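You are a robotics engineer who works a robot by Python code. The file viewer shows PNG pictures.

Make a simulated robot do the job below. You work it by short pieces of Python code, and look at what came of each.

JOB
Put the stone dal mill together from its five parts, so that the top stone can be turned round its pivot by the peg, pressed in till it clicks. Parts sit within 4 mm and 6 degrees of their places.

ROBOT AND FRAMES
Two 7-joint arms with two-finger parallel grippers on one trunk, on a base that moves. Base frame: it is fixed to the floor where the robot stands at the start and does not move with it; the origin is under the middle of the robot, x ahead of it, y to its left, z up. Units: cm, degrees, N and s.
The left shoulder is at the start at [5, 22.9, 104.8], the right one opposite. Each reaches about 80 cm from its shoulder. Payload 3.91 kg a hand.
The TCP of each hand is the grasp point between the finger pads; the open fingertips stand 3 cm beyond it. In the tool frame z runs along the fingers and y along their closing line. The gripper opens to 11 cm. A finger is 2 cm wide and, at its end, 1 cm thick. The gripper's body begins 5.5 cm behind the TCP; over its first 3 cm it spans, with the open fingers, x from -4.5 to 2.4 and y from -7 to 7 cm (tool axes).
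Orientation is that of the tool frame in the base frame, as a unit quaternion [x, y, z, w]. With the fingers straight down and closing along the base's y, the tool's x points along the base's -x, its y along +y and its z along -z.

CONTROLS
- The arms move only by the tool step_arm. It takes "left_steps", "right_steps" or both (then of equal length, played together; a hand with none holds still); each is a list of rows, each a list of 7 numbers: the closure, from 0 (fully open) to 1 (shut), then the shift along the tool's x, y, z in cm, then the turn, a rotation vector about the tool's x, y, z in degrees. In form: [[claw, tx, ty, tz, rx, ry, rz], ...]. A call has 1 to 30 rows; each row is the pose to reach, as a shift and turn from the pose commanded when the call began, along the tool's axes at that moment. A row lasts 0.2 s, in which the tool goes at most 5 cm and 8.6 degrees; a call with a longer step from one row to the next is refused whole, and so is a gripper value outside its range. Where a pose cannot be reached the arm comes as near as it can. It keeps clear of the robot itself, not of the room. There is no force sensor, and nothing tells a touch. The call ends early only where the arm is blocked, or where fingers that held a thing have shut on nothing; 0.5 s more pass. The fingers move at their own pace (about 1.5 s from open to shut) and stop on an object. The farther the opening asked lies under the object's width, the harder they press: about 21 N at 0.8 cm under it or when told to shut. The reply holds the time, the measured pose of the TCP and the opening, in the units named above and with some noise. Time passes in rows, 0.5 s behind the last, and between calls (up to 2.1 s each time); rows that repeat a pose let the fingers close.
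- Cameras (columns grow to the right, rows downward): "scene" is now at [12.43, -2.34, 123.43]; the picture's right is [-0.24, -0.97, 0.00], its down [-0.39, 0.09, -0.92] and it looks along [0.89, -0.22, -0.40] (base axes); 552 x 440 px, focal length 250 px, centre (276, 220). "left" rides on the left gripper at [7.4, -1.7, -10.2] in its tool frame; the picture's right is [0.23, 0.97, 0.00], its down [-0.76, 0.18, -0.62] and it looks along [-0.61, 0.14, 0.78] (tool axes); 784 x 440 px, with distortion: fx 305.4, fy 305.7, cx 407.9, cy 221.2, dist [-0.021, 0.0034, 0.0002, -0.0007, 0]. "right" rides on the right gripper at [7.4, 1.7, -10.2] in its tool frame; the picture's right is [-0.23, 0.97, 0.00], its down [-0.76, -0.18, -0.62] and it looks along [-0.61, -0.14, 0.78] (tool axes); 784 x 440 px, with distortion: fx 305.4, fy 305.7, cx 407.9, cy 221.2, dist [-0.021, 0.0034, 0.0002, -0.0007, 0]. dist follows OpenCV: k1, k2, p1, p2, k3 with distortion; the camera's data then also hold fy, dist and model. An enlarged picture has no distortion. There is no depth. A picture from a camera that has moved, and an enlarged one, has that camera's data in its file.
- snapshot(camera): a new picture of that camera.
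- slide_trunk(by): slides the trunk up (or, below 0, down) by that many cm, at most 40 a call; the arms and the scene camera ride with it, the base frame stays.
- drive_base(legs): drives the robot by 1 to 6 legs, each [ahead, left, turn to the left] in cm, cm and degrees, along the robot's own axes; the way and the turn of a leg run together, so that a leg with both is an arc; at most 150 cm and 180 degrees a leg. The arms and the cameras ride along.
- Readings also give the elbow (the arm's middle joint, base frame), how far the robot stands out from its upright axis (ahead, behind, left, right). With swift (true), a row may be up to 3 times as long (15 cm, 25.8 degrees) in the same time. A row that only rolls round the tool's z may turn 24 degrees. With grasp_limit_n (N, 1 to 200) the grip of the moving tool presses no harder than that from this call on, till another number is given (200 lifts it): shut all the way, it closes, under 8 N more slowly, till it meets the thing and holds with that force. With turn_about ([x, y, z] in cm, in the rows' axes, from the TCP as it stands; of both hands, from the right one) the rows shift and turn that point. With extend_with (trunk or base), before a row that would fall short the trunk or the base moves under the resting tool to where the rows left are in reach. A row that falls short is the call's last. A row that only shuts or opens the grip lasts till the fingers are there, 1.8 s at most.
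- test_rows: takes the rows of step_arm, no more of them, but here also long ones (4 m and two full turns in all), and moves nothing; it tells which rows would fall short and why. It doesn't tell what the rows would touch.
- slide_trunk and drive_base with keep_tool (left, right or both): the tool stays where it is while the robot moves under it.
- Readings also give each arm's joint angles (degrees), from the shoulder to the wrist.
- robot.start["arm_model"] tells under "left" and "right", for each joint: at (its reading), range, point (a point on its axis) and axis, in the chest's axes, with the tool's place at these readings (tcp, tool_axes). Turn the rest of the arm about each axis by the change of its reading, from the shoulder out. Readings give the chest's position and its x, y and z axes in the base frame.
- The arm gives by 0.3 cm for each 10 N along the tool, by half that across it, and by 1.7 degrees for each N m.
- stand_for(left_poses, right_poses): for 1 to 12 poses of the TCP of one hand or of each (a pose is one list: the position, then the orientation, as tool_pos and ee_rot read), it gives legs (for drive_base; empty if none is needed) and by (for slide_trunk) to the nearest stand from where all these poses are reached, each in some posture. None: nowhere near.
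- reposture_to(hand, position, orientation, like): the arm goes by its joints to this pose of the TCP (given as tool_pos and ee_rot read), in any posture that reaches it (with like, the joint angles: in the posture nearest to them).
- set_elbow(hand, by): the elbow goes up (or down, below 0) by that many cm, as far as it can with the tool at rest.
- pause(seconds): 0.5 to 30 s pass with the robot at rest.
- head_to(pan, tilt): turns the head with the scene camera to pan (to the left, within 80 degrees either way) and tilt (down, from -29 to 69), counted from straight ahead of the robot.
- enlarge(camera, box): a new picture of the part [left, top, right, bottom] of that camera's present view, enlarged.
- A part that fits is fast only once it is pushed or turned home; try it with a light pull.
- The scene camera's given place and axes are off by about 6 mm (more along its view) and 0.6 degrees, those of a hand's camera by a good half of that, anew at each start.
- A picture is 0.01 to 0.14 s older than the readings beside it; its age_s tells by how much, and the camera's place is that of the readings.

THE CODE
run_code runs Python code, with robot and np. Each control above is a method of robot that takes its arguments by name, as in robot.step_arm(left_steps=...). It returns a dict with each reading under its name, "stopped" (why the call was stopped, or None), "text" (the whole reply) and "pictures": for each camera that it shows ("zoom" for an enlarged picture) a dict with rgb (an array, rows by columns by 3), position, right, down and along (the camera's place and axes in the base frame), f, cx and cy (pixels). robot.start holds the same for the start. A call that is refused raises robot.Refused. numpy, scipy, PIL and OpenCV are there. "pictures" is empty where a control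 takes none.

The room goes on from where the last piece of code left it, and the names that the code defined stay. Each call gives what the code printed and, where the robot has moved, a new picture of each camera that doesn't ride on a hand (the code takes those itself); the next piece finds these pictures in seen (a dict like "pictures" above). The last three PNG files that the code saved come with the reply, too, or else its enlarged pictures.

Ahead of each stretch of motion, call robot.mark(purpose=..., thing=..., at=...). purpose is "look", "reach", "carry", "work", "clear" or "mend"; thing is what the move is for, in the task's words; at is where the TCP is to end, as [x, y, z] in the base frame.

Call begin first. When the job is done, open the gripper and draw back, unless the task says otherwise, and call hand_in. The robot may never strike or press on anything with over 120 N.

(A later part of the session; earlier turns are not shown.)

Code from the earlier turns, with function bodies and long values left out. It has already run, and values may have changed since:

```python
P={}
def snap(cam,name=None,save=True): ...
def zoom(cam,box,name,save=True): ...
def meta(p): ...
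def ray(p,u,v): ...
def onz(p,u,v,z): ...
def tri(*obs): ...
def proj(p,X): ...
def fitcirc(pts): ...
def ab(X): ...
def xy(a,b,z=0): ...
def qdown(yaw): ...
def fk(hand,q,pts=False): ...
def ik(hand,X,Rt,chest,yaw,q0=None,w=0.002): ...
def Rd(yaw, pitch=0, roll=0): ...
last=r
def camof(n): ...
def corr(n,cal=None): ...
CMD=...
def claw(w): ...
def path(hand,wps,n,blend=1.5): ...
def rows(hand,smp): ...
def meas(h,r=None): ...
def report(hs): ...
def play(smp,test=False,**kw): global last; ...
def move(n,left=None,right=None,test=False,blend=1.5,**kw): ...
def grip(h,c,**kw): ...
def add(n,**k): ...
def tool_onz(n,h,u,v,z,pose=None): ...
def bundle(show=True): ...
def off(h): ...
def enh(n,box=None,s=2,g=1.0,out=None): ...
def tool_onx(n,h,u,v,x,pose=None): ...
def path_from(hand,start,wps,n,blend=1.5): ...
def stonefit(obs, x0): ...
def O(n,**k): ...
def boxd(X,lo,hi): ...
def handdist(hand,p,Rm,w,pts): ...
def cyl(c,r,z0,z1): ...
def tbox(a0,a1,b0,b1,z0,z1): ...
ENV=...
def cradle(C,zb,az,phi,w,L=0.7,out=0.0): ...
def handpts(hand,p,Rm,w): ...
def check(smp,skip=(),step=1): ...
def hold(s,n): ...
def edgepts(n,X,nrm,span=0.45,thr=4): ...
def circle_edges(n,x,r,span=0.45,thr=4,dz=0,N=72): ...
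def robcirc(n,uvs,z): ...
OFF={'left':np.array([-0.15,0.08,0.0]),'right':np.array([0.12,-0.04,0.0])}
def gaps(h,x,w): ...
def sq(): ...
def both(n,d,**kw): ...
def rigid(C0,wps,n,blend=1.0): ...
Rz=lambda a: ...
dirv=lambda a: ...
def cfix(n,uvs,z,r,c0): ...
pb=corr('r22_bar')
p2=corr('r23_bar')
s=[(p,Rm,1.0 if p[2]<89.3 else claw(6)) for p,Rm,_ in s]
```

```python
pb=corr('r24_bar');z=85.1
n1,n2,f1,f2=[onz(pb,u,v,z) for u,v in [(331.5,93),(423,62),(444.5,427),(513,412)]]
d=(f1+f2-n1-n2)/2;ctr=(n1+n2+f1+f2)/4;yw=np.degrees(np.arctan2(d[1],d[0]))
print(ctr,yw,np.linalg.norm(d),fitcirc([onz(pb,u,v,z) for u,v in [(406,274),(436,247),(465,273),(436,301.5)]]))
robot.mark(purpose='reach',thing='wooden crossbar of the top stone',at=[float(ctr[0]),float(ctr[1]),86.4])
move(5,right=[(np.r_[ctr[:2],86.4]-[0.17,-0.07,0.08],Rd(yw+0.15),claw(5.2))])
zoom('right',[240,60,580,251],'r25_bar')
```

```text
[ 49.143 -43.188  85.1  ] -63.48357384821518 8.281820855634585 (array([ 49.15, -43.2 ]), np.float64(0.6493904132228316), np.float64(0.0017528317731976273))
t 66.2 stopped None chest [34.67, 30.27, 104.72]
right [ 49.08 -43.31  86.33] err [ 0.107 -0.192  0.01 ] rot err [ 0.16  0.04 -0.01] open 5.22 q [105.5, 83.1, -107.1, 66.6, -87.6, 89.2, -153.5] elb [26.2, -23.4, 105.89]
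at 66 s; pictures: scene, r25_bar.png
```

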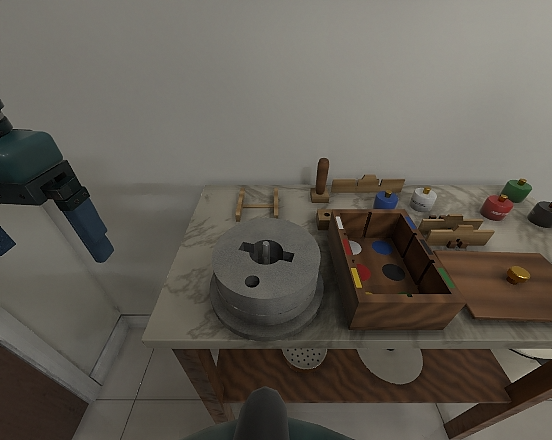

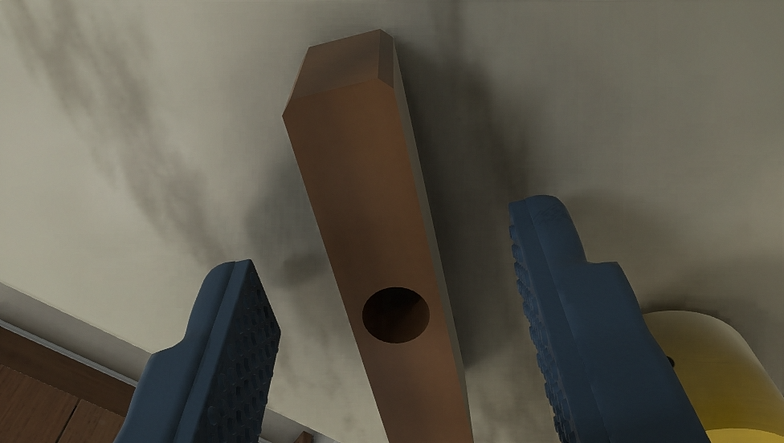

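```python
grip('right',1.0)
zoom('right',[240,60,580,251],'r26_bar');POSE26=meas('right')
```

```text
t 67.1 stopped None chest [34.67, 30.28, 104.72]
right [ 49.1  -43.29  86.37] err [ 0.127 -0.172  0.05 ] rot err [ 0.16  0.04 -0.26] open 1.68 q [105.5, 83.1, -107.0, 66.6, -87.6, 89.3, -153.4] elb [26.2, -23.4, 105.89]
at 67 s; pictures: scene, r26_bar.png
```

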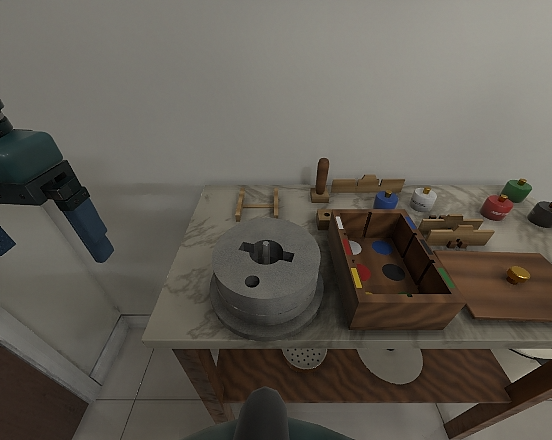

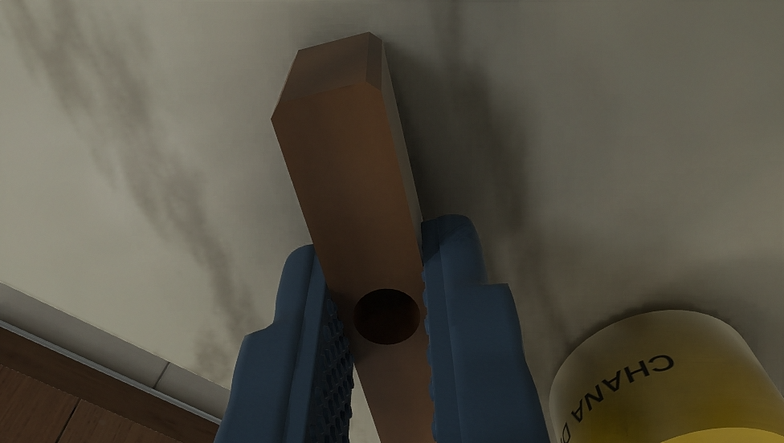

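```python
hp=[tool_onz('r26_bar','right',u,v,1.27) for u,v in [(353.5,317),(387,289),(420,316),(387,345)]];print('hole in tool',fitcirc(hp))
print(tool_onz('r26_bar','right',271,120,1.27),tool_onz('r26_bar','right',382,90,1.27),tool_onz('r26_bar','right',369,32,4.62),tool_onz('r26_bar','right',366,80,1.27))
robot.mark(purpose='carry',thing='wooden crossbar of the top stone',at=[72.3,17.3,93.6])
p0=CMD['right']['p'];PV=np.array([72.36,17.25])
s=path('right',[(p0+[0,0.5,6],None,None),(np.array([58,-20,99.5]),Rd(-90),None),(np.r_[PV+[-1,-2.5],100.2],Rd(-127),None),(np.r_[PV,98.2]-OFF['right'],Rd(-128),None)],29,blend=1.5)
play({'right':s})
zoom('right',[240,0,580,191],'r27_bar');zoom('scene',[205,195,330,295],'s27_top');zoom('left',[0,100,250,240],'l27_top')
```

```text
hole in tool (array([-0.011, -0.276]), np.float64(0.6460965876440145), np.float64(0.0035107117742229077))
[ 4.104 -1.197  1.27 ] [4.142 0.633 1.27 ] [4.296 0.406 4.62 ] [4.344 0.428 1.27 ]
t 73.3 stopped None chest [34.67, 30.27, 104.76]
right [72.28 17.2  98.2 ] err [ 0.04 -0.09  0.  ] rot err [-0.05  0.1   0.21] open 1.68 q [118.2, 13.5, -99.9, 95.8, -62.8, 85.0, 6.3] elb [55.03, -7.44, 118.91]
at 73 s; pictures: scene, r27_bar.png, s27_top.png, l27_top.png
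```

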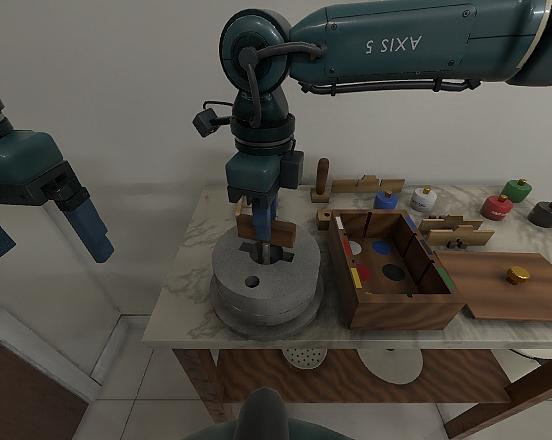

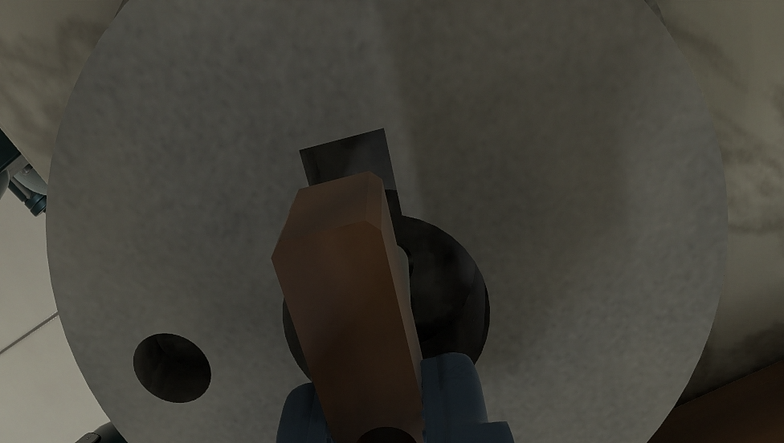

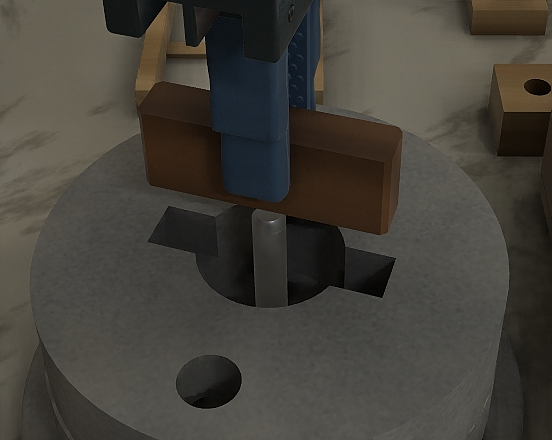

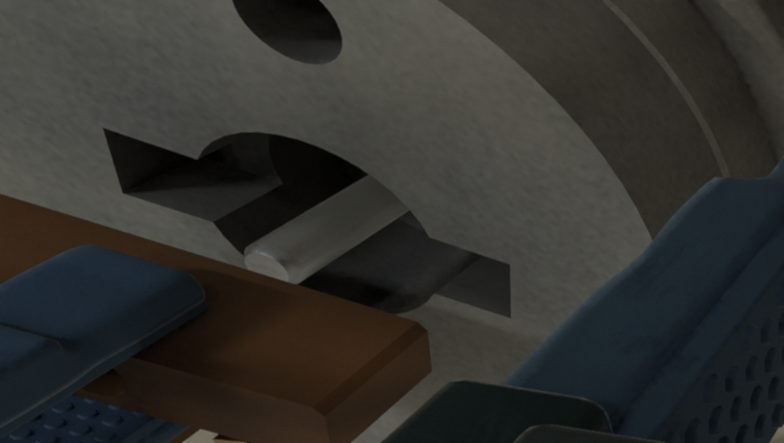

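```python
oR=O('r27_bar',A=(299,150.5),B=(384,128),H=(172.3,368),eye=[(490.5,307),(460,236),(465,380),(283,305),(295,358)],rim=[(46,228),(66,100),(115,14),(62,330),(105,425),(728,215),(712,110),(670,15),(712,330),(665,425)])
xR,e=stonefit(oR,[72.3,17.3,91,52,0,0]);print('stone R',xR,e)
p,Rm=meas('right');bh=p+Rm@np.array([-0.011,-0.276,4.62]);print('bar hole bottom',bh,'bar yaw',np.degrees(np.arctan2(Rm[1,0],Rm[0,0])))
print('bar corner check',tool_onz('r27_bar','right',271,259,1.27),tool_onz('r27_bar','right',369,171,4.62))
print('slot end mid',(onz(corr('r27_bar'),299,150.5,90.93)+onz(corr('r27_bar'),384,128,90.93))/2)
print('rim',robcirc('r27_bar',circle_edges('r27_bar',xR,8.5,thr=2),90.93))
sS,sL_=corr('s27_top'),corr('l27_top')
print('pivot top S/L',tri((sS,268.5,214),(sL_,268,266)))
# bar corners (near-side, bottom) seen by scene and left
for nm,t in dict(lb=(4.12,-1.18,4.62),rb=(-4.14,-1.18,4.62),lt=(4.12,-1.18,1.27),rt=(-4.14,-1.18,1.27),lft=(4.12,.62,1.27),rft=(-4.14,.62,1.27)).items():
    X=p+Rm@np.array(t);print(nm,X,proj(sS,X)[0].round(0),proj(sL_,X)[0].round(0))
print('lb S/L',tri((sS,149,186),(sL_,416,321)),'lt',tri((sS,141,113),(sL_,316,406)))
print('A S/L',tri((sS,147.5,242),(sL_,510,264)),'C',tri((sS,384,298),(sL_,103,128)),'B',tri((sS,169,206),(sL_,511,318)),'D',tri((sS,396,258),(sL_,123,193)))
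```

```text
stone R [72.398 17.25  91.069 51.977  0.446  1.248] 0.111
bar hole bottom [72.047 17.356 93.58 ] bar yaw 52.20769525722392
bar corner check [ 4.024 -0.958  1.27 ] [4.221 0.657 4.62 ]
slot end mid [75.016 20.688 90.93 ]
rim (array([72.351, 17.237,  8.497]), 23, 23)
pivot top S/L (array([72.53, 17.58, 92.65]), [0.04, 0.04])
lb [73.864 21.175 93.574] [157. 196.] [408. 308.]
rb [68.802 14.647 93.588] [389. 248.] [-31. 171.]
lt [73.87  21.178 96.924] [148. 122.] [296. 396.]
rt [68.808 14.65  96.938] [394. 172.] [-224.  251.]
lft [75.292 20.075 96.922] [169.  90.] [308. 452.]
rft [70.231 13.547 96.937] [407. 136.] [-182.  321.]
lb S/L (array([74.15, 21.36, 93.84]), [0.03, 0.03]) lt (array([74.25, 21.31, 96.96]), [0.08, 0.08])
A S/L (array([74.4 , 21.63, 90.91]), [0.03, 0.03]) C (array([69.03, 14.59, 90.8 ]), [0.02, 0.02]) B (array([75.95, 20.41, 90.9 ]), [0.03, 0.03]) D (array([70.55, 13.46, 90.85]), [0.02, 0.02])
at 73 s; pictures: none, as the robot has not moved
```

```python
p0=CMD['right']['p'];d=np.array([0.15,0.08,0])
move(6,right=[(p0+d+[0,0,-0.3],Rd(-128.15),None),(p0+d+[0,0,-2.0],None,None)],blend=0.1)
zoom('right',[240,30,580,221],'r28_bar');zoom('scene',[205,195,330,295],'s28_top');zoom('left',[0,100,250,240],'l28_top')
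```

```text
t 75.0 stopped None chest [34.67, 30.27, 104.76]
right [72.41 17.3  96.26] err [ 0.02 -0.07  0.06] rot err [-0.05  0.1   0.36] open 1.68 q [116.5, 13.5, -101.2, 97.1, -64.8, 82.9, 7.1] elb [55.52, -7.55, 118.3]
at 75 s; pictures: scene, r28_bar.png, s28_top.png, l28_top.png
```

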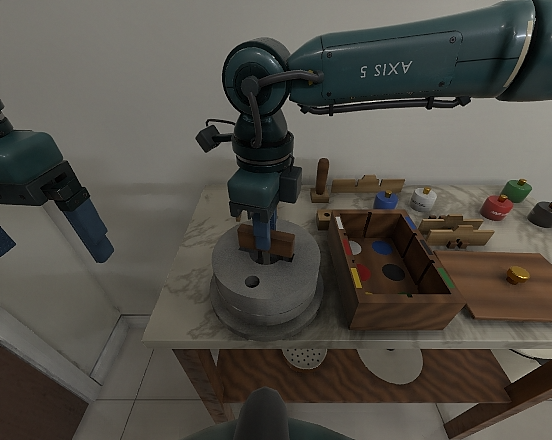

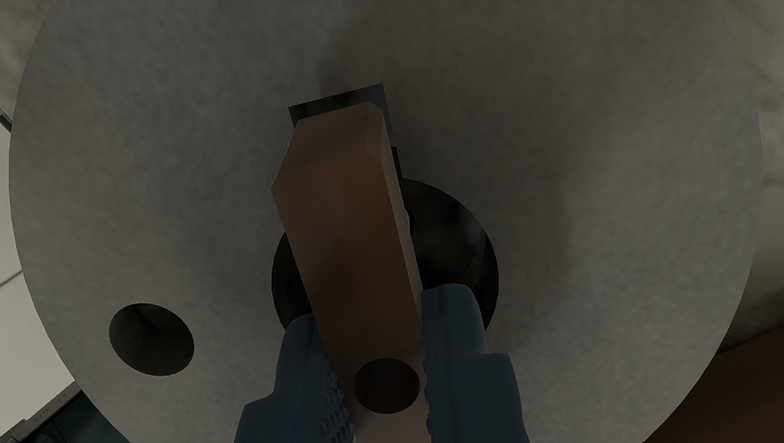

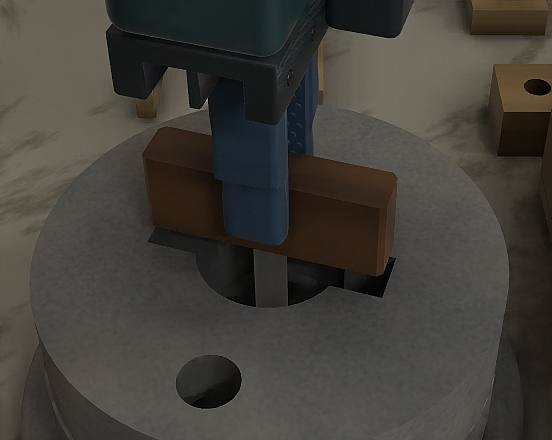

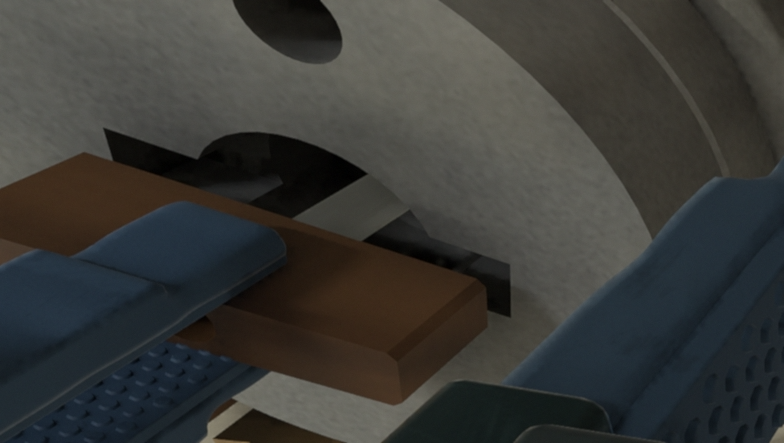

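```python
print('bar end',tool_onz('r28_bar','right',299,120,4.62),tool_onz('r28_bar','right',369,102,4.62))
print('slot end',tool_onz('r28_bar','right',288,107,5.33),tool_onz('r28_bar','right',383,83,5.33))
print('bar hole',fitcirc([tool_onz('r28_bar','right',u,v,1.27) for u,v in [(353.5,386),(387,358),(420,385),(387,414)]]))
print('rim',fitcirc([tool_onz('r28_bar','right',u,v,5.33) for u,v in circle_edges('r28_bar',xR,8.5,thr=2)]))
print('peg hole',fitcirc([tool_onz('r28_bar','right',u,v,5.33) for u,v in [(108.5,333),(144,303),(194.5,346),(158,376.5)]]))
```

```text
bar end [ 4.234 -0.942  4.62 ] [4.23  0.457 4.62 ]
slot end [ 4.374 -1.202  5.33 ] [4.355 0.76  5.33 ]
bar hole (array([-0.017, -0.207]), np.float64(0.6382617107097688), np.float64(0.0025073878471287836))
rim (array([ 0.052, -0.204]), np.float64(8.472931916896556), np.float64(0.014386282307127018))
peg hole (array([ 0.038, -6.208]), np.float64(1.0466194977317365), np.float64(0.001847784970987254))
at 75 s; pictures: none, as the robot has not moved
```

```python
move(8,right=[(CMD['right']['p']+[0.02,0.02,-3.05],None,None)])
zoom('right',[240,30,580,221],'r29_bar');zoom('scene',[205,195,330,295],'s29_top');zoom('left',[0,100,250,240],'l29_top')
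```

```text
t 76.8 stopped None chest [34.66, 30.14, 104.96]
right [72.51 17.42 94.68] err [0.1  0.03 1.53] rot err [ 0.04 -0.87  0.2 ] open 1.7 q [115.0, 13.2, -102.3, 97.9, -67.2, 80.8, 8.2] elb [55.87, -7.67, 117.48]
at 77 s; pictures: scene, r29_bar.png, s29_top.png, l29_top.png
```

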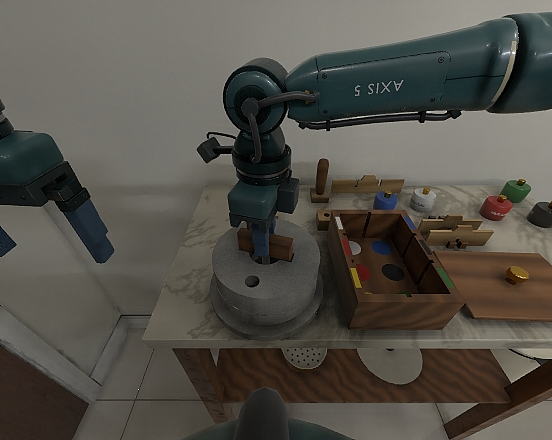

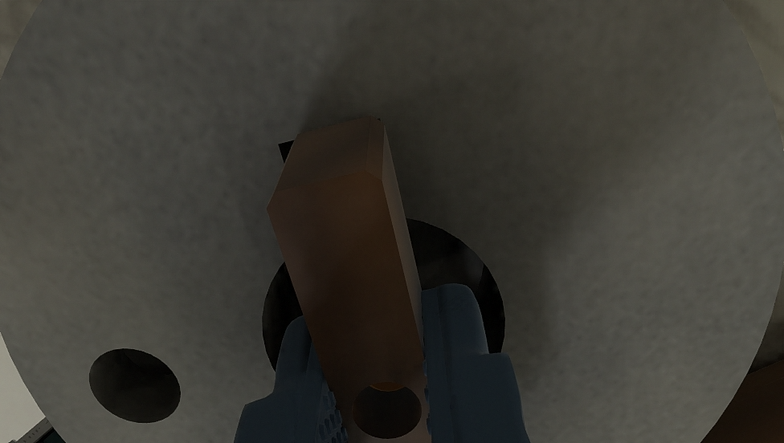

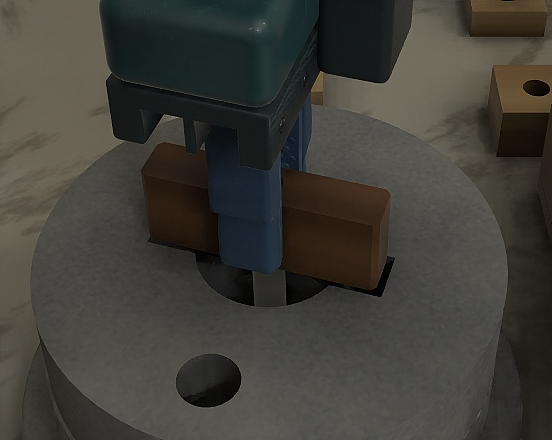

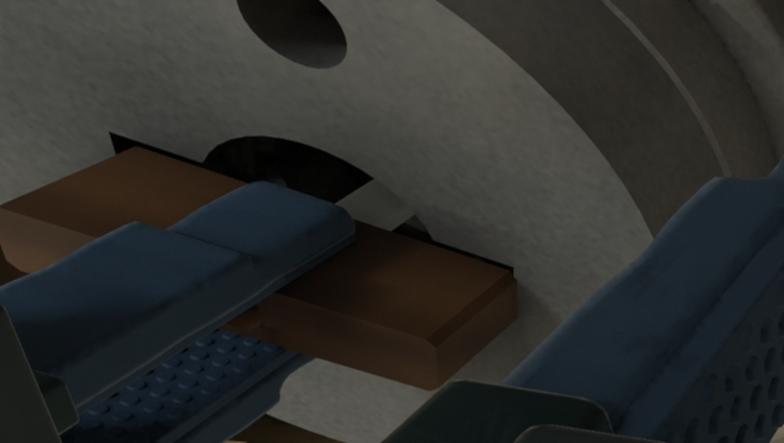

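```python
zoom('right',[320,60,460,139],'r29z',False);enh('r29z',s=1,g=1)
zoom('left',[110,150,210,206],'l29z',False);enh('l29z',s=1,g=.8)
zoom('scene',[225,215,310,283],'s29z',False);enh('s29z',s=1.5,g=.8)
```

```text
at 77 s; pictures: r29z_e.png, l29z_e.png, s29z_e.png
```

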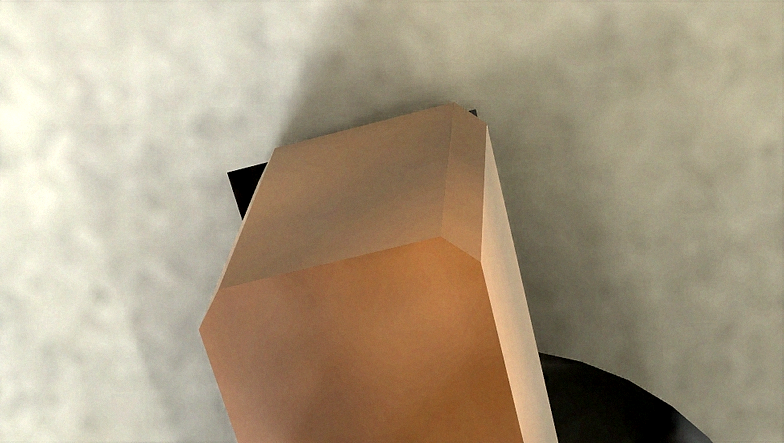

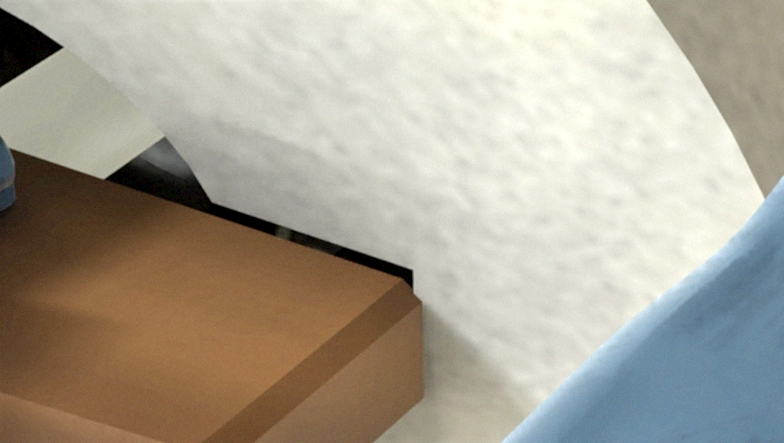

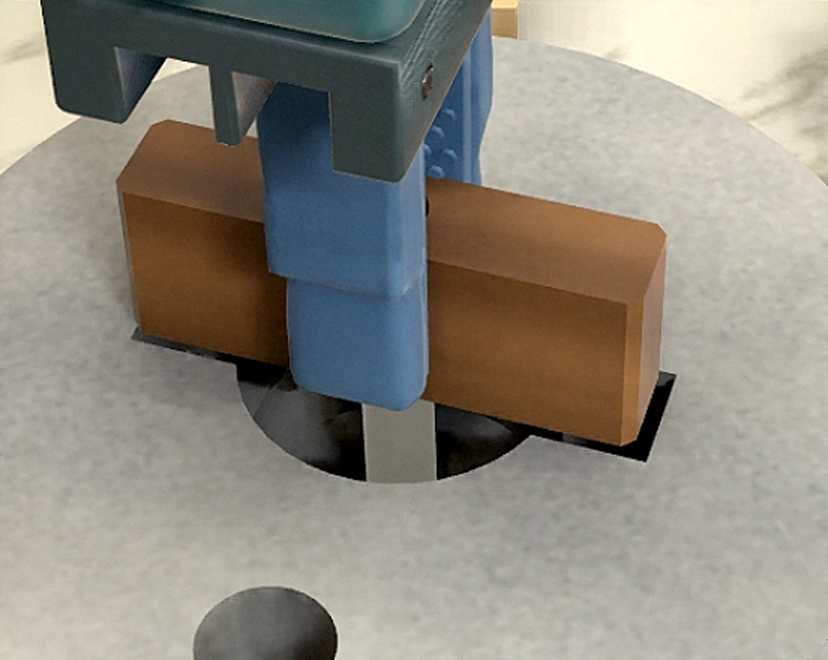

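```python
zz=meas('right')[0][2]-90.93
print('bar end',tool_onz('r29z','right',274,149,zz),tool_onz('r29z','right',452,102,zz),'top',tool_onz('r29z','right',221,289,zz-3.35),tool_onz('r29z','right',441,236,zz-3.35))
print('slot end',tool_onz('r29z','right',227,172,zz),tool_onz('r29z','right',476,109,zz))
sz=corr('s29z');p,Rm=meas('right')
for nm,uv in dict(barR=(621,446),barR2=(637,439),slotC=(646,462),slotD=(675,373),barL=(142,335),slotA=(130,340)).items(): print(nm,tool_onz('s29z','right',uv[0]/1.5,uv[1]/1.5,zz))
robot.mark(purpose='mend',thing='wooden crossbar of the top stone',at=[72.3,17.2,92.9])
Rm=CMD['right']['R'];p0=CMD['right']['p']
move(5,right=[(p0+[0,0,1.5],None,None),(p0+[0,0,1.68]+Rm@np.array([-0.10,-0.06,0]),None,None)],blend=0.05)
zoom('right',[320,60,460,139],'r30z',False);enh('r30z',s=1,g=1)
zoom('left',[110,150,210,206],'l30z',False);enh('l30z',s=1,g=.8)
zoom('scene',[225,215,310,283],'s30z',False);enh('s30z',s=1.5,g=.8)
```

```text
bar end [ 4.224 -0.803  3.75 ] [4.229 0.597 3.75 ] top [ 4.282 -0.783  0.4  ] [4.273 0.588 0.4  ]
slot end [ 4.149 -1.206  3.75 ] [4.139 0.76  3.75 ]
barR [-3.888 -0.922  3.75 ]
barR2 [-4.093 -0.705  3.75 ]
slotC [-4.348 -1.12   3.75 ]
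slotD [-4.329  0.847  3.75 ]
barL [ 4.3   -1.007  3.75 ]
slotA [ 4.444 -1.171  3.75 ]
t 78.1 stopped None chest [34.62, 30.2, 104.75]
right [72.37 17.42 94.84] err [0.069 0.072 0.01 ] rot err [ 0.05 -0.1   0.36] open 1.7 q [115.2, 13.5, -101.8, 98.1, -66.3, 81.5, 8.1] elb [55.62, -7.76, 117.49]
at 78 s; pictures: scene, r30z_e.png, l30z_e.png, s30z_e.png
```

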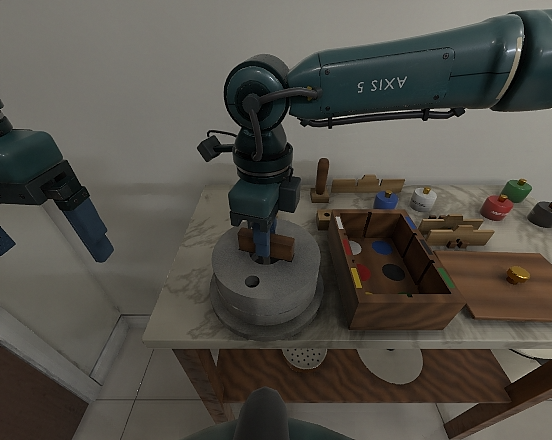

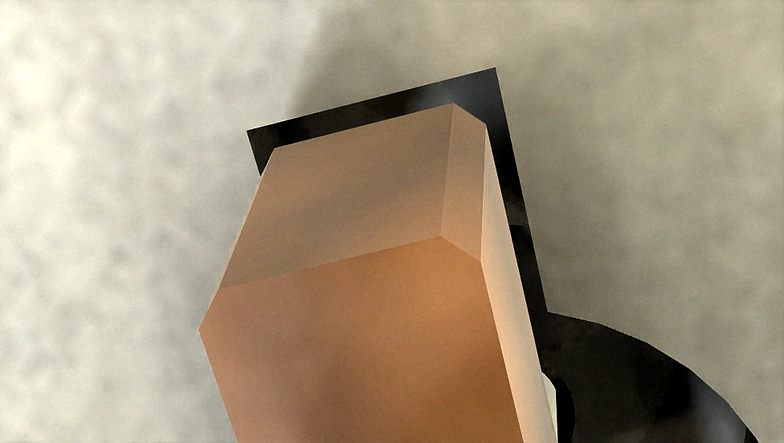

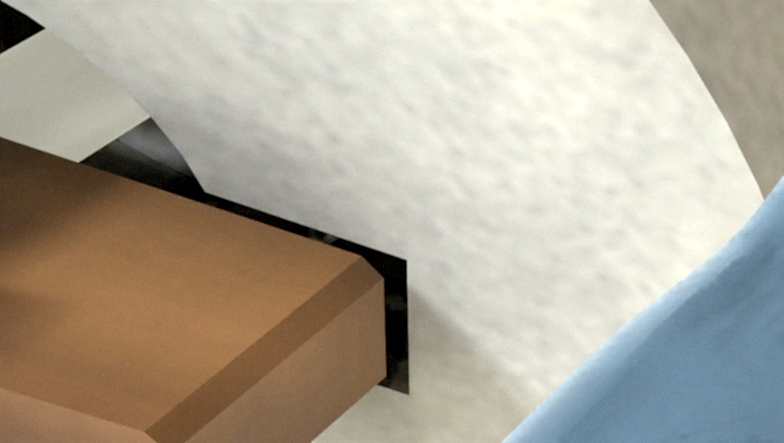

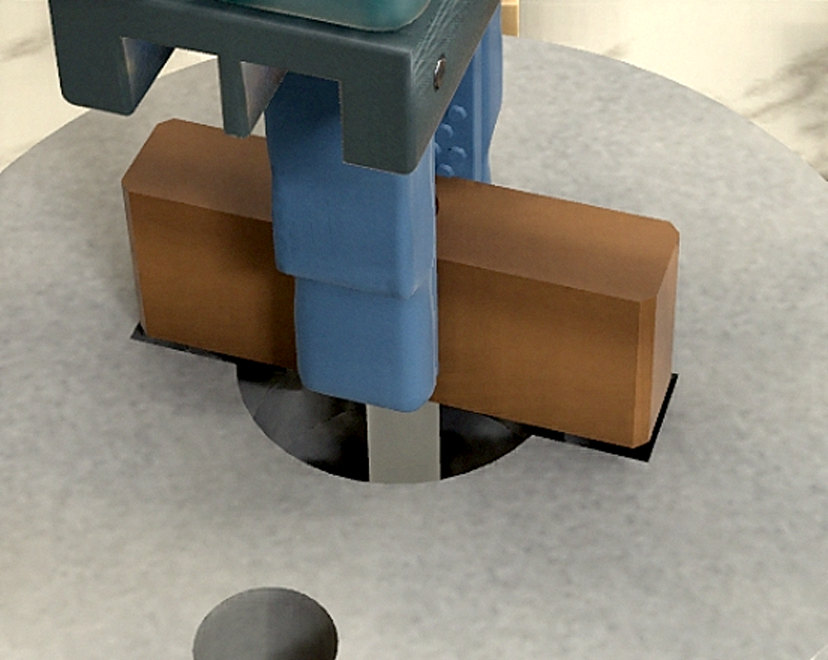

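```python
zz2=meas('right')[0][2]-90.93
print('bar end',tool_onz('r30z','right',274,149,zz),tool_onz('r30z','right',452,102,zz))
print('slot end',tool_onz('r30z','right',247,130,zz2),tool_onz('r30z','right',496,67,zz2),'slot side',tool_onz('r30z','right',548,312,zz2),'bar side',tool_onz('r30z','right',486,124,zz),tool_onz('r30z','right',557,440,zz))
for nm,uv in dict(barR=(633,449),barR2=(649,442),slotC=(649,463),slotD=(678,374),barL=(146,335),slotA=(130,339)).items(): print(nm,tool_onz('s30z','right',uv[0]/1.5,uv[1]/1.5,zz if nm[0]=='b' else zz2))
```

```text
bar end [ 4.117 -0.816  3.75 ] [4.122 0.594 3.75 ]
slot end [ 4.262 -1.004  3.91 ] [4.246 0.966 3.91 ] slot side [2.348 0.953 3.91 ] bar side [3.911 0.807 3.75 ] [1.318 0.802 3.75 ]
barR [-3.965 -0.95   3.75 ]
barR2 [-4.169 -0.735  3.75 ]
slotC [-4.247 -1.016  3.91 ]
slotD [-4.233  0.954  3.91 ]
barL [ 4.292 -0.94   3.75 ]
slotA [ 4.583 -0.964  3.91 ]
at 78 s; pictures: none, as the robot has not moved
```

```python
robot.mark(purpose='carry',thing='wooden crossbar of the top stone',at=[72.4,17.4,92.7])
Rm=CMD['right']['R'];p0=CMD['right']['p']+Rm@np.array([0,0.07,0])
move(4,right=[(p0,None,None),(p0+[0,0,-0.65],None,None)],blend=0.02)
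if off('right')[2]<0.25:
    move(5,right=[(CMD['right']['p']+[0,0,-1.85],None,None)])
zoom('right',[240,30,580,221],'r31_bar');zoom('scene',[205,195,330,295],'s31_top');zoom('left',[0,100,250,240],'l31_top')
```

```text
t 79.3 stopped None chest [34.63, 30.2, 104.76]
right [72.58 17.36 94.17] err [ 0.224  0.055 -0.01 ] rot err [ 0.05 -0.1   0.36] open 1.71 q [114.6, 13.4, -102.3, 98.2, -67.0, 80.9, 8.2] elb [56.25, -7.71, 117.51]
t 80.6 stopped None chest [34.6, 30.19, 104.77]
right [72.48 17.24 92.52] err [ 0.124 -0.065  0.19 ] rot err [ 0.25 -0.26  0.1 ] open 1.71 q [113.0, 13.5, -103.5, 99.2, -69.0, 79.0, 8.9] elb [56.0, -7.78, 116.01]
at 81 s; pictures: scene, r31_bar.png, s31_top.png, l31_top.png
```

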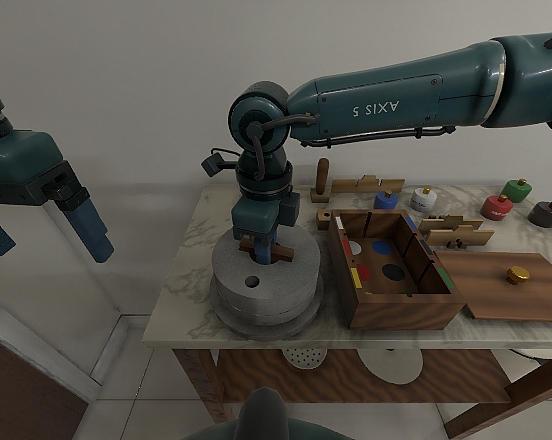

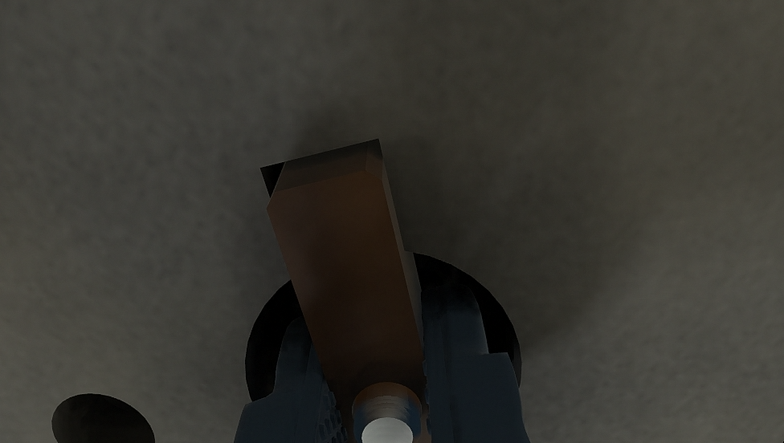

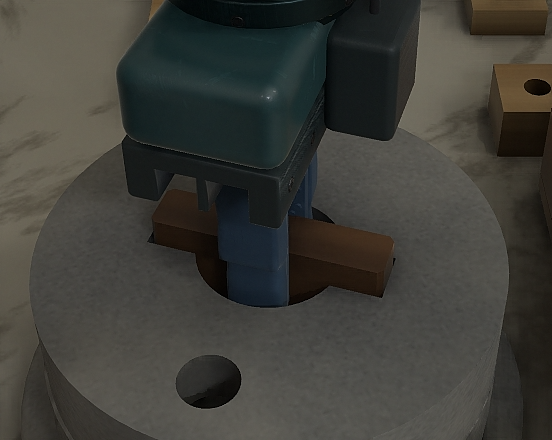

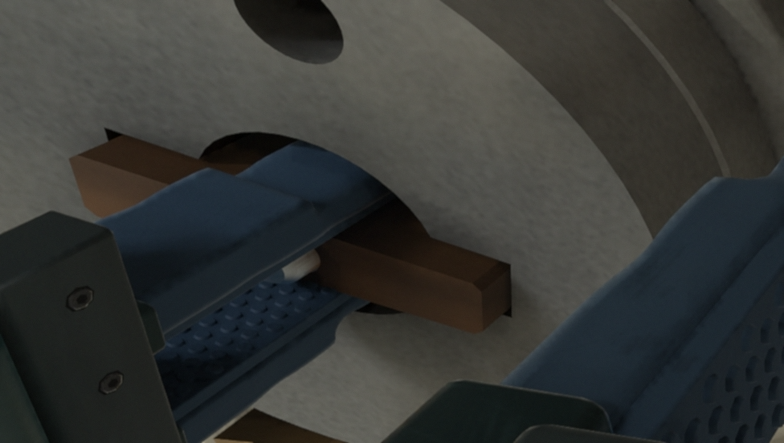

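```python
robot.mark(purpose='work',thing='wooden crossbar of the top stone',at=[72.5,17.2,92.5])
move(2,right=[(CMD['right']['p']+[0,0,-0.45],None,None)])
chest=np.array(last['chest position'])
print('divider',ab(onz(corr('s3_peg'),321,222,81.9)),[ab(onz(corr('s3_peg'),331,155,z)).round(1) for z in (85.5,86,86.5)])
PEG=np.array([93.9,-4.7]);HOLE=np.array([67.65,20.95])
for X,yaw in [(np.r_[PEG,90.8],-8),(np.r_[PEG,102],-8),(np.r_[HOLE,101],20),(np.r_[HOLE,96],20),(np.r_[HOLE,101],35),(np.r_[HOLE,96],35),(np.r_[HOLE,96],50)]:
    print(X,yaw,*ik('right',X,Rd(yaw,20),chest,-20.1))
```

```text
t 81.2 stopped None chest [34.57, 30.2, 104.78]
right [72.48 17.24 92.52] err [ 0.124 -0.065  0.64 ] rot err [ 0.25 -0.26  0.1 ] open 1.71 q [112.9, 13.5, -103.5, 99.2, -69.0, 79.0, 8.9] elb [56.0, -7.78, 116.01]
divider [92.721 24.783 81.9  ] [array([93.5, 24.6, 85.5]), array([92.6, 24.9, 86. ]), array([91.8, 25.1, 86.5])]
[93.9 -4.7 90.8] -8 [  95.   15.  -94.   49.  -92.   73. -157.] 0.0 15.0
[ 93.9  -4.7 102. ] -8 [ 106.    9.  -92.   37.  -86.   83. -164.] 0.0 8.0
[ 67.65  20.95 101.  ] 20 [ 118.   20.  -88.  117.  -78.   77. -121.] 0.0 27.0
[67.65 20.95 96.  ] 20 [ 114.   19.  -93.  121.  -86.   73. -117.] 0.0 23.0
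[ 67.65  20.95 101.  ] 35 [ 113.   22.  -85.  117.  -78.   78. -138.] 0.0 27.0
[67.65 20.95 96.  ] 35 [ 110.   22.  -90.  120.  -85.   73. -135.] 0.0 24.0
[67.65 20.95 96.  ] 50 [ 103.   23.  -85.  119.  -83.   75. -153.] 0.0 19.0
at 81 s; pictures: scene
```

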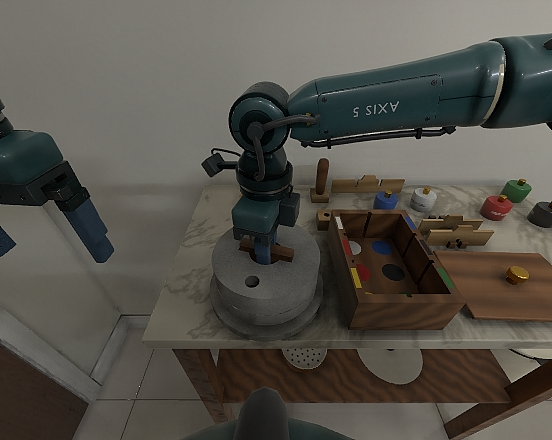

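```python
c=CMD['right'];Rg=Rd(-12,20);Gp=np.r_[PEG,90.8]
pre=[(c['p']+[0,0,0.55],c['R'],1.0),(c['p']+[0,0,0.6],c['R'],claw(2.6)),(c['p']+[0,0,0.65],c['R'],claw(2.6)),(c['p']+[0,0,0.9],c['R'],claw(2.6))]
s=pre+path_from('right',pre[-1],[(c['p']+[0,0,6.5],None,None),(Gp-7.5*Rg[:,2]-OFF['right'],Rg,claw(7))],26,blend=1.2)
ENV['bar']=np.array([np.r_[np.array([72.4,17.25])+t*dirv(52)[:2],92.2] for t in np.linspace(-4.3,4.3,20)])
check({'right':s},step=2)
play({'right':s},test=True)
robot.mark(purpose='reach',thing='peg',at=[float(v) for v in Gp])
play({'right':s})
zoom('right',[240,0,580,191],'r32_peg');zoom('scene',[205,205,330,305],'s32_top');zoom('scene',[270,125,385,217],'s32_peg')
```

```text
0 [('r', [61.7, 41.5, 92.4], 'piv', ('f1', 0.0))] hands ('body', 8.5)
2 [('r', [61.7, 41.5, 92.5], 'stone', ('f1', 0.0))] hands ('body', 8.5)
4 [('r', [61.7, 41.5, 93.0], 'stone', ('f1', 0.0))] hands ('body', 8.4)
6 [('r', [61.7, 41.5, 95.1], 'piv', ('f2', 0.6))] hands ('body2', 8.2)
8 [('r', [62.0, 41.4, 98.1], 'piv', ('f2', 2.4))] hands ('body2', 8.0)
10 [('r', [64.1, 40.3, 98.3], 'piv', ('f2', 2.5))] hands ('body2', 8.3)
12 [('r', [66.9, 38.8, 98.3], 'piv', ('f2', 3.5))] hands ('body2', 9.2)
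14 [('r', [69.9, 37.2, 98.2], 'stone', ('f2', 3.9))] hands ('body2', 11.0)
16 [('r', [73.2, 35.4, 98.1], 'stone', ('f2', 4.8))] hands ('body2', 13.7)
18 [('r', [76.5, 33.7, 98.1], 'box', ('f2', 5.1))] hands ('body2', 16.1)
20 [('r', [79.6, 32.0, 98.0], 'box', ('f2', 5.7))] hands ('body2', 19.4)
22 [('r', [82.3, 30.6, 97.9], 'peg', ('f2', 5.4))] hands ('body2', 23.1)
24 [('r', [84.5, 29.4, 97.9], 'peg', ('f2', 3.6))] hands ('body2', 26.5)
26 [('r', [86.0, 28.6, 97.9], 'peg', ('f2', 3.1))] hands ('body2', 29.1)
28 [('r', [86.8, 28.2, 97.8], 'peg', ('f1', 3.1))] hands ('body2', 30.2)
every row is in reach
t 87.9 stopped None chest [34.62, 30.2, 104.75]
right [91.41 -4.08 97.91] err [0.139 0.047 0.062] rot err [ 0.05  0.07 -0.12] open 6.85 q [105.4, 18.4, -98.0, 57.5, -86.3, 78.1, -148.6] elb [56.09, -10.26, 112.36]
at 88 s; pictures: scene, r32_peg.png, s32_top.png, s32_peg.png
```

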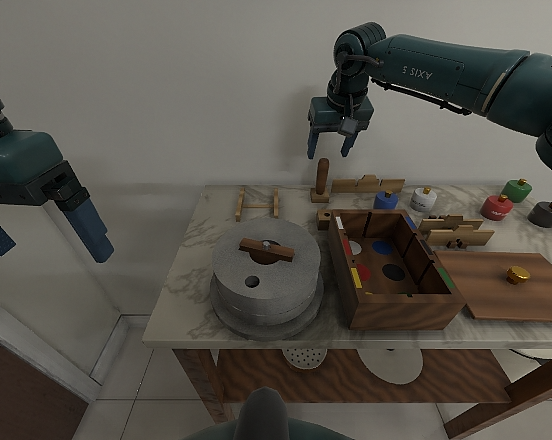

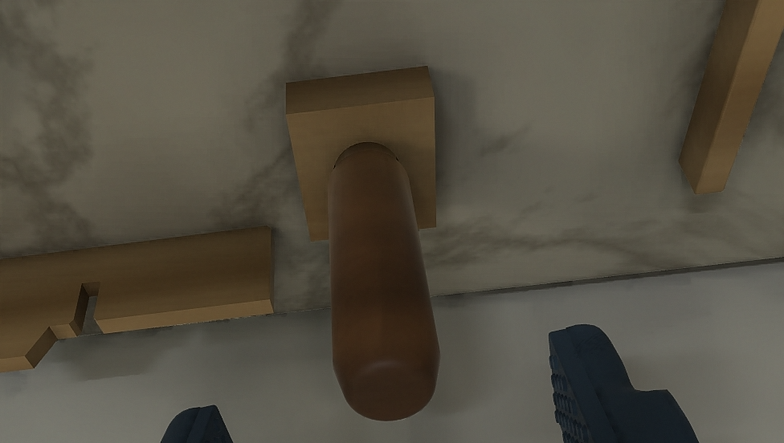

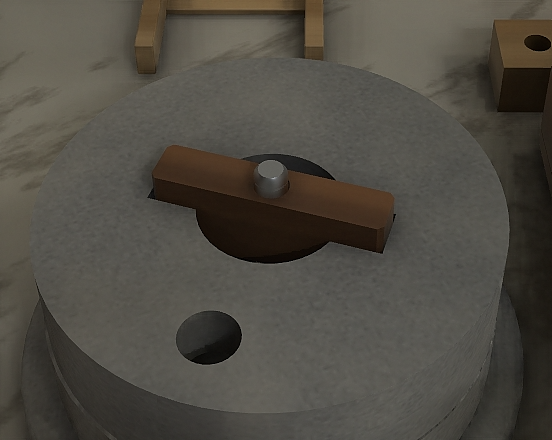

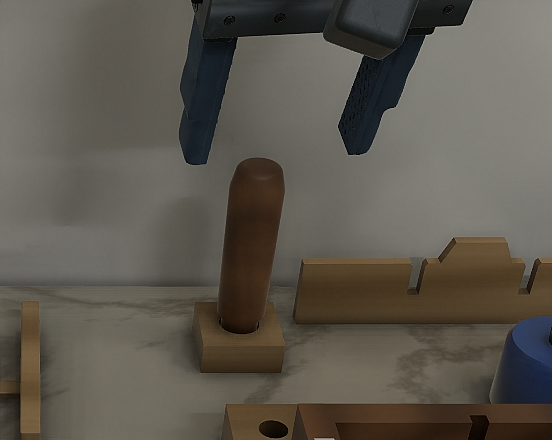

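```python
pg=corr('r32_peg')
top=fitcirc([onz(pg,u,v,93.0) for u,v in [(346,394),(388,366),(430,390),(388,421)]]);print('top',top)
st=np.array([onz(pg,u,v,83.75) for u,v in [(286,114),(434,96),(436,227),(310,240)]]);print('stand',st.mean(0),np.linalg.norm(st[0]-st[1]),np.linalg.norm(st[1]-st[2]))
print('dia',np.linalg.norm(onz(pg,333,362,92.2)-onz(pg,440,358,92.2)),(onz(pg,333,362,92.2)+onz(pg,440,358,92.2))/2)
print(tri((pg,388,393),(corr('s32_peg'),260,166)))
PEG=(top[0]+st.mean(0)[:2])/2;Gp=np.r_[PEG,90.8];print(Gp)
if np.linalg.norm(PEG-[93.9,-4.7])<0.8:
    move(7,right=[(Gp-[0.13,0.0,0.05],None,claw(5.6))])
zoom('right',[240,40,580,231],'r33_peg');zoom('scene',[270,135,385,227],'s33_peg')
```

```text
top (array([94.288, -5.071]), np.float64(1.0546761628200154), np.float64(0.022677405712662857))
stand [94.132 -4.867 83.75 ] 4.419678248136429 4.433785680883212
dia 2.7501384821411916 [93.919 -4.86  92.2  ]
(array([94.58, -5.07, 92.78]), [0.12, 0.12])
[94.21  -4.969 90.8  ]
t 89.7 stopped None chest [34.62, 30.2, 104.75]
right [94.24 -4.89 90.8 ] err [0.16  0.079 0.05 ] rot err [ 0.08 -0.28  0.13] open 5.55 q [97.6, 14.0, -99.2, 48.1, -88.6, 71.1, -153.3] elb [57.95, -8.76, 108.57]
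at 90 s; pictures: scene, r33_peg.png, s33_peg.png
```

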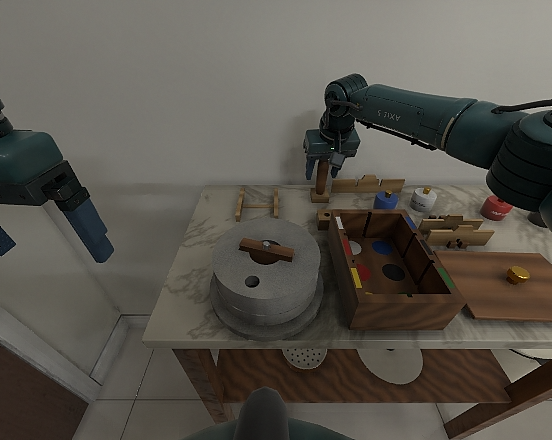

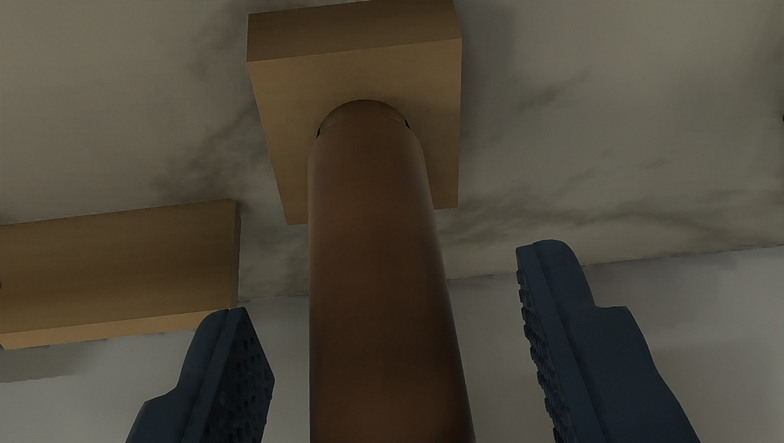

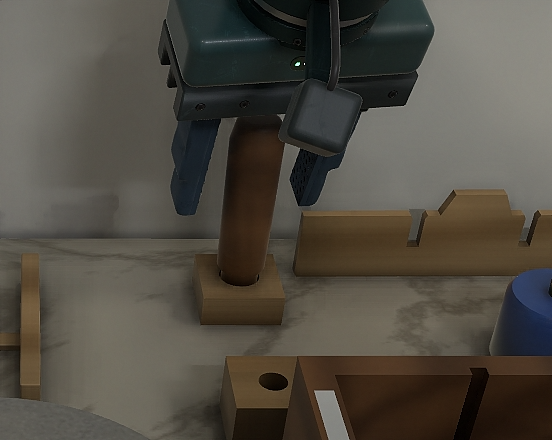

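```python
grip('right',1.0)
zoom('right',[240,40,580,231],'r34_peg');snap('right','right34');POSE34=meas('right')
st=np.array([onz(corr('r33_peg'),u,v,83.75) for u,v in [(247,62),(462,38),(458,206),(287,225)]]);print('stand',st.mean(0),np.linalg.norm(st[0]-st[1]),np.linalg.norm(st[1]-st[2]))
```

```text
t 90.7 stopped None chest [34.62, 30.2, 104.75]
right [94.24 -4.9  90.82] err [0.16  0.069 0.07 ] rot err [ 0.05 -0.39  0.24] open 2.68 q [97.6, 14.0, -99.2, 48.2, -88.6, 71.1, -153.2] elb [58.34, -8.76, 108.62]
stand [94.136 -4.874 83.75 ] 4.381700692486012 4.329217280642159
at 91 s; pictures: scene, r34_peg.png, right34.png
```

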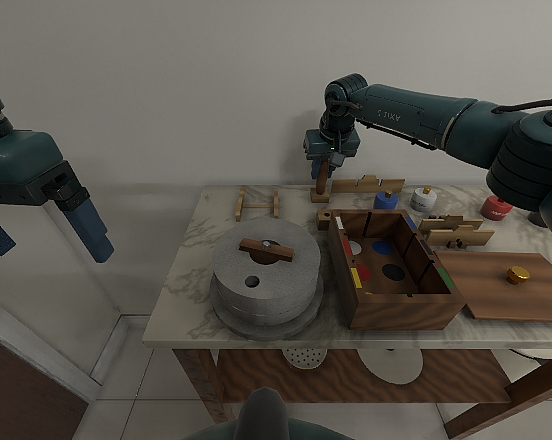

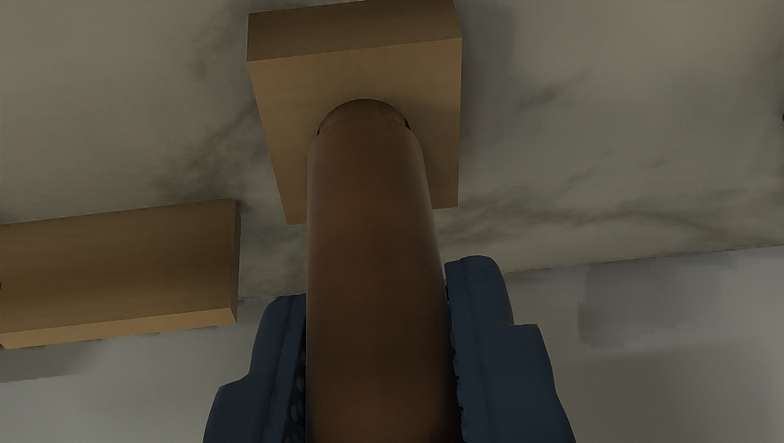

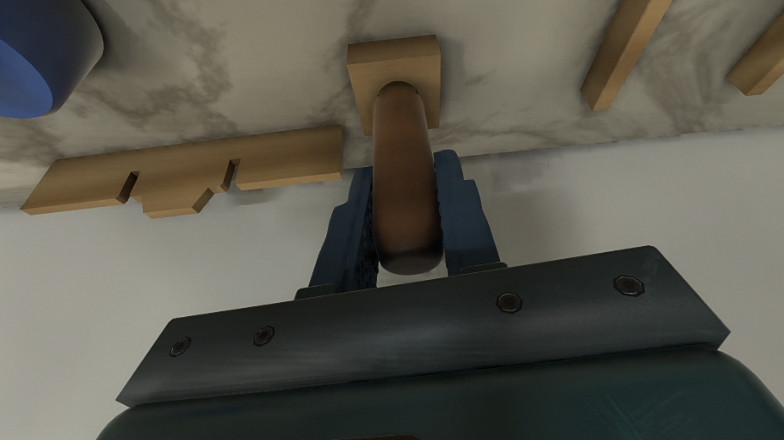

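```python
robot.mark(purpose='carry',thing='peg',at=[67.7,21.0,97.0])
p0=CMD['right']['p'];Rh=Rd(30,20.2);H=np.array([67.7,21.0,0])-OFF['right']
s=path('right',[(p0+[0,0,5.0],None,None),(np.array([84.5,4.4,103.6]),Rd(3,20.1),None),(H+[1.0,-1.0,103.4],Rh,None),(H+[0,0,101.0],None,None)],24,blend=1.1)
check({'right':s},skip=('peg',),step=4)
play({'right':s},test=True)
play({'right':s})
zoom('right',[280,0,520,135],'r35_peg');zoom('scene',[200,215,310,303],'s35_peg');zoom('left',[0,55,200,167],'l35_peg')
```

```text
0 [('r', [89.9, 28.3, 90.9], 'gst', ('f1', 4.0))] hands ('body2', 31.2)
4 [('r', [89.6, 28.4, 95.3], 'gst', ('f1', 8.3))] hands ('body2', 31.1)
8 [('r', [82.7, 31.5, 100.3], 'box', ('f1', 11.3))] hands ('body2', 26.9)
12 [('r', [72.8, 35.9, 103.6], 'stone', ('f1', 9.9))] hands ('body2', 19.0)
16 [('r', [62.8, 40.3, 103.5], 'piv', ('f1', 7.6))] hands ('body2', 10.7)
20 [('r', [56.8, 43.0, 102.4], 'piv', ('f2', 7.3))] hands ('body', 8.8)
every row is in reach
t 95.9 stopped None chest [34.63, 30.09, 104.89]
right [ 67.75  21.07 101.04] err [0.17 0.03 0.04] rot err [-0.03 -0.22  0.25] open 2.67 q [116.1, 21.3, -86.8, 117.4, -77.8, 76.1, -131.7] elb [53.42, -11.17, 117.83]
at 96 s; pictures: scene, r35_peg.png, s35_peg.png, l35_peg.png
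```

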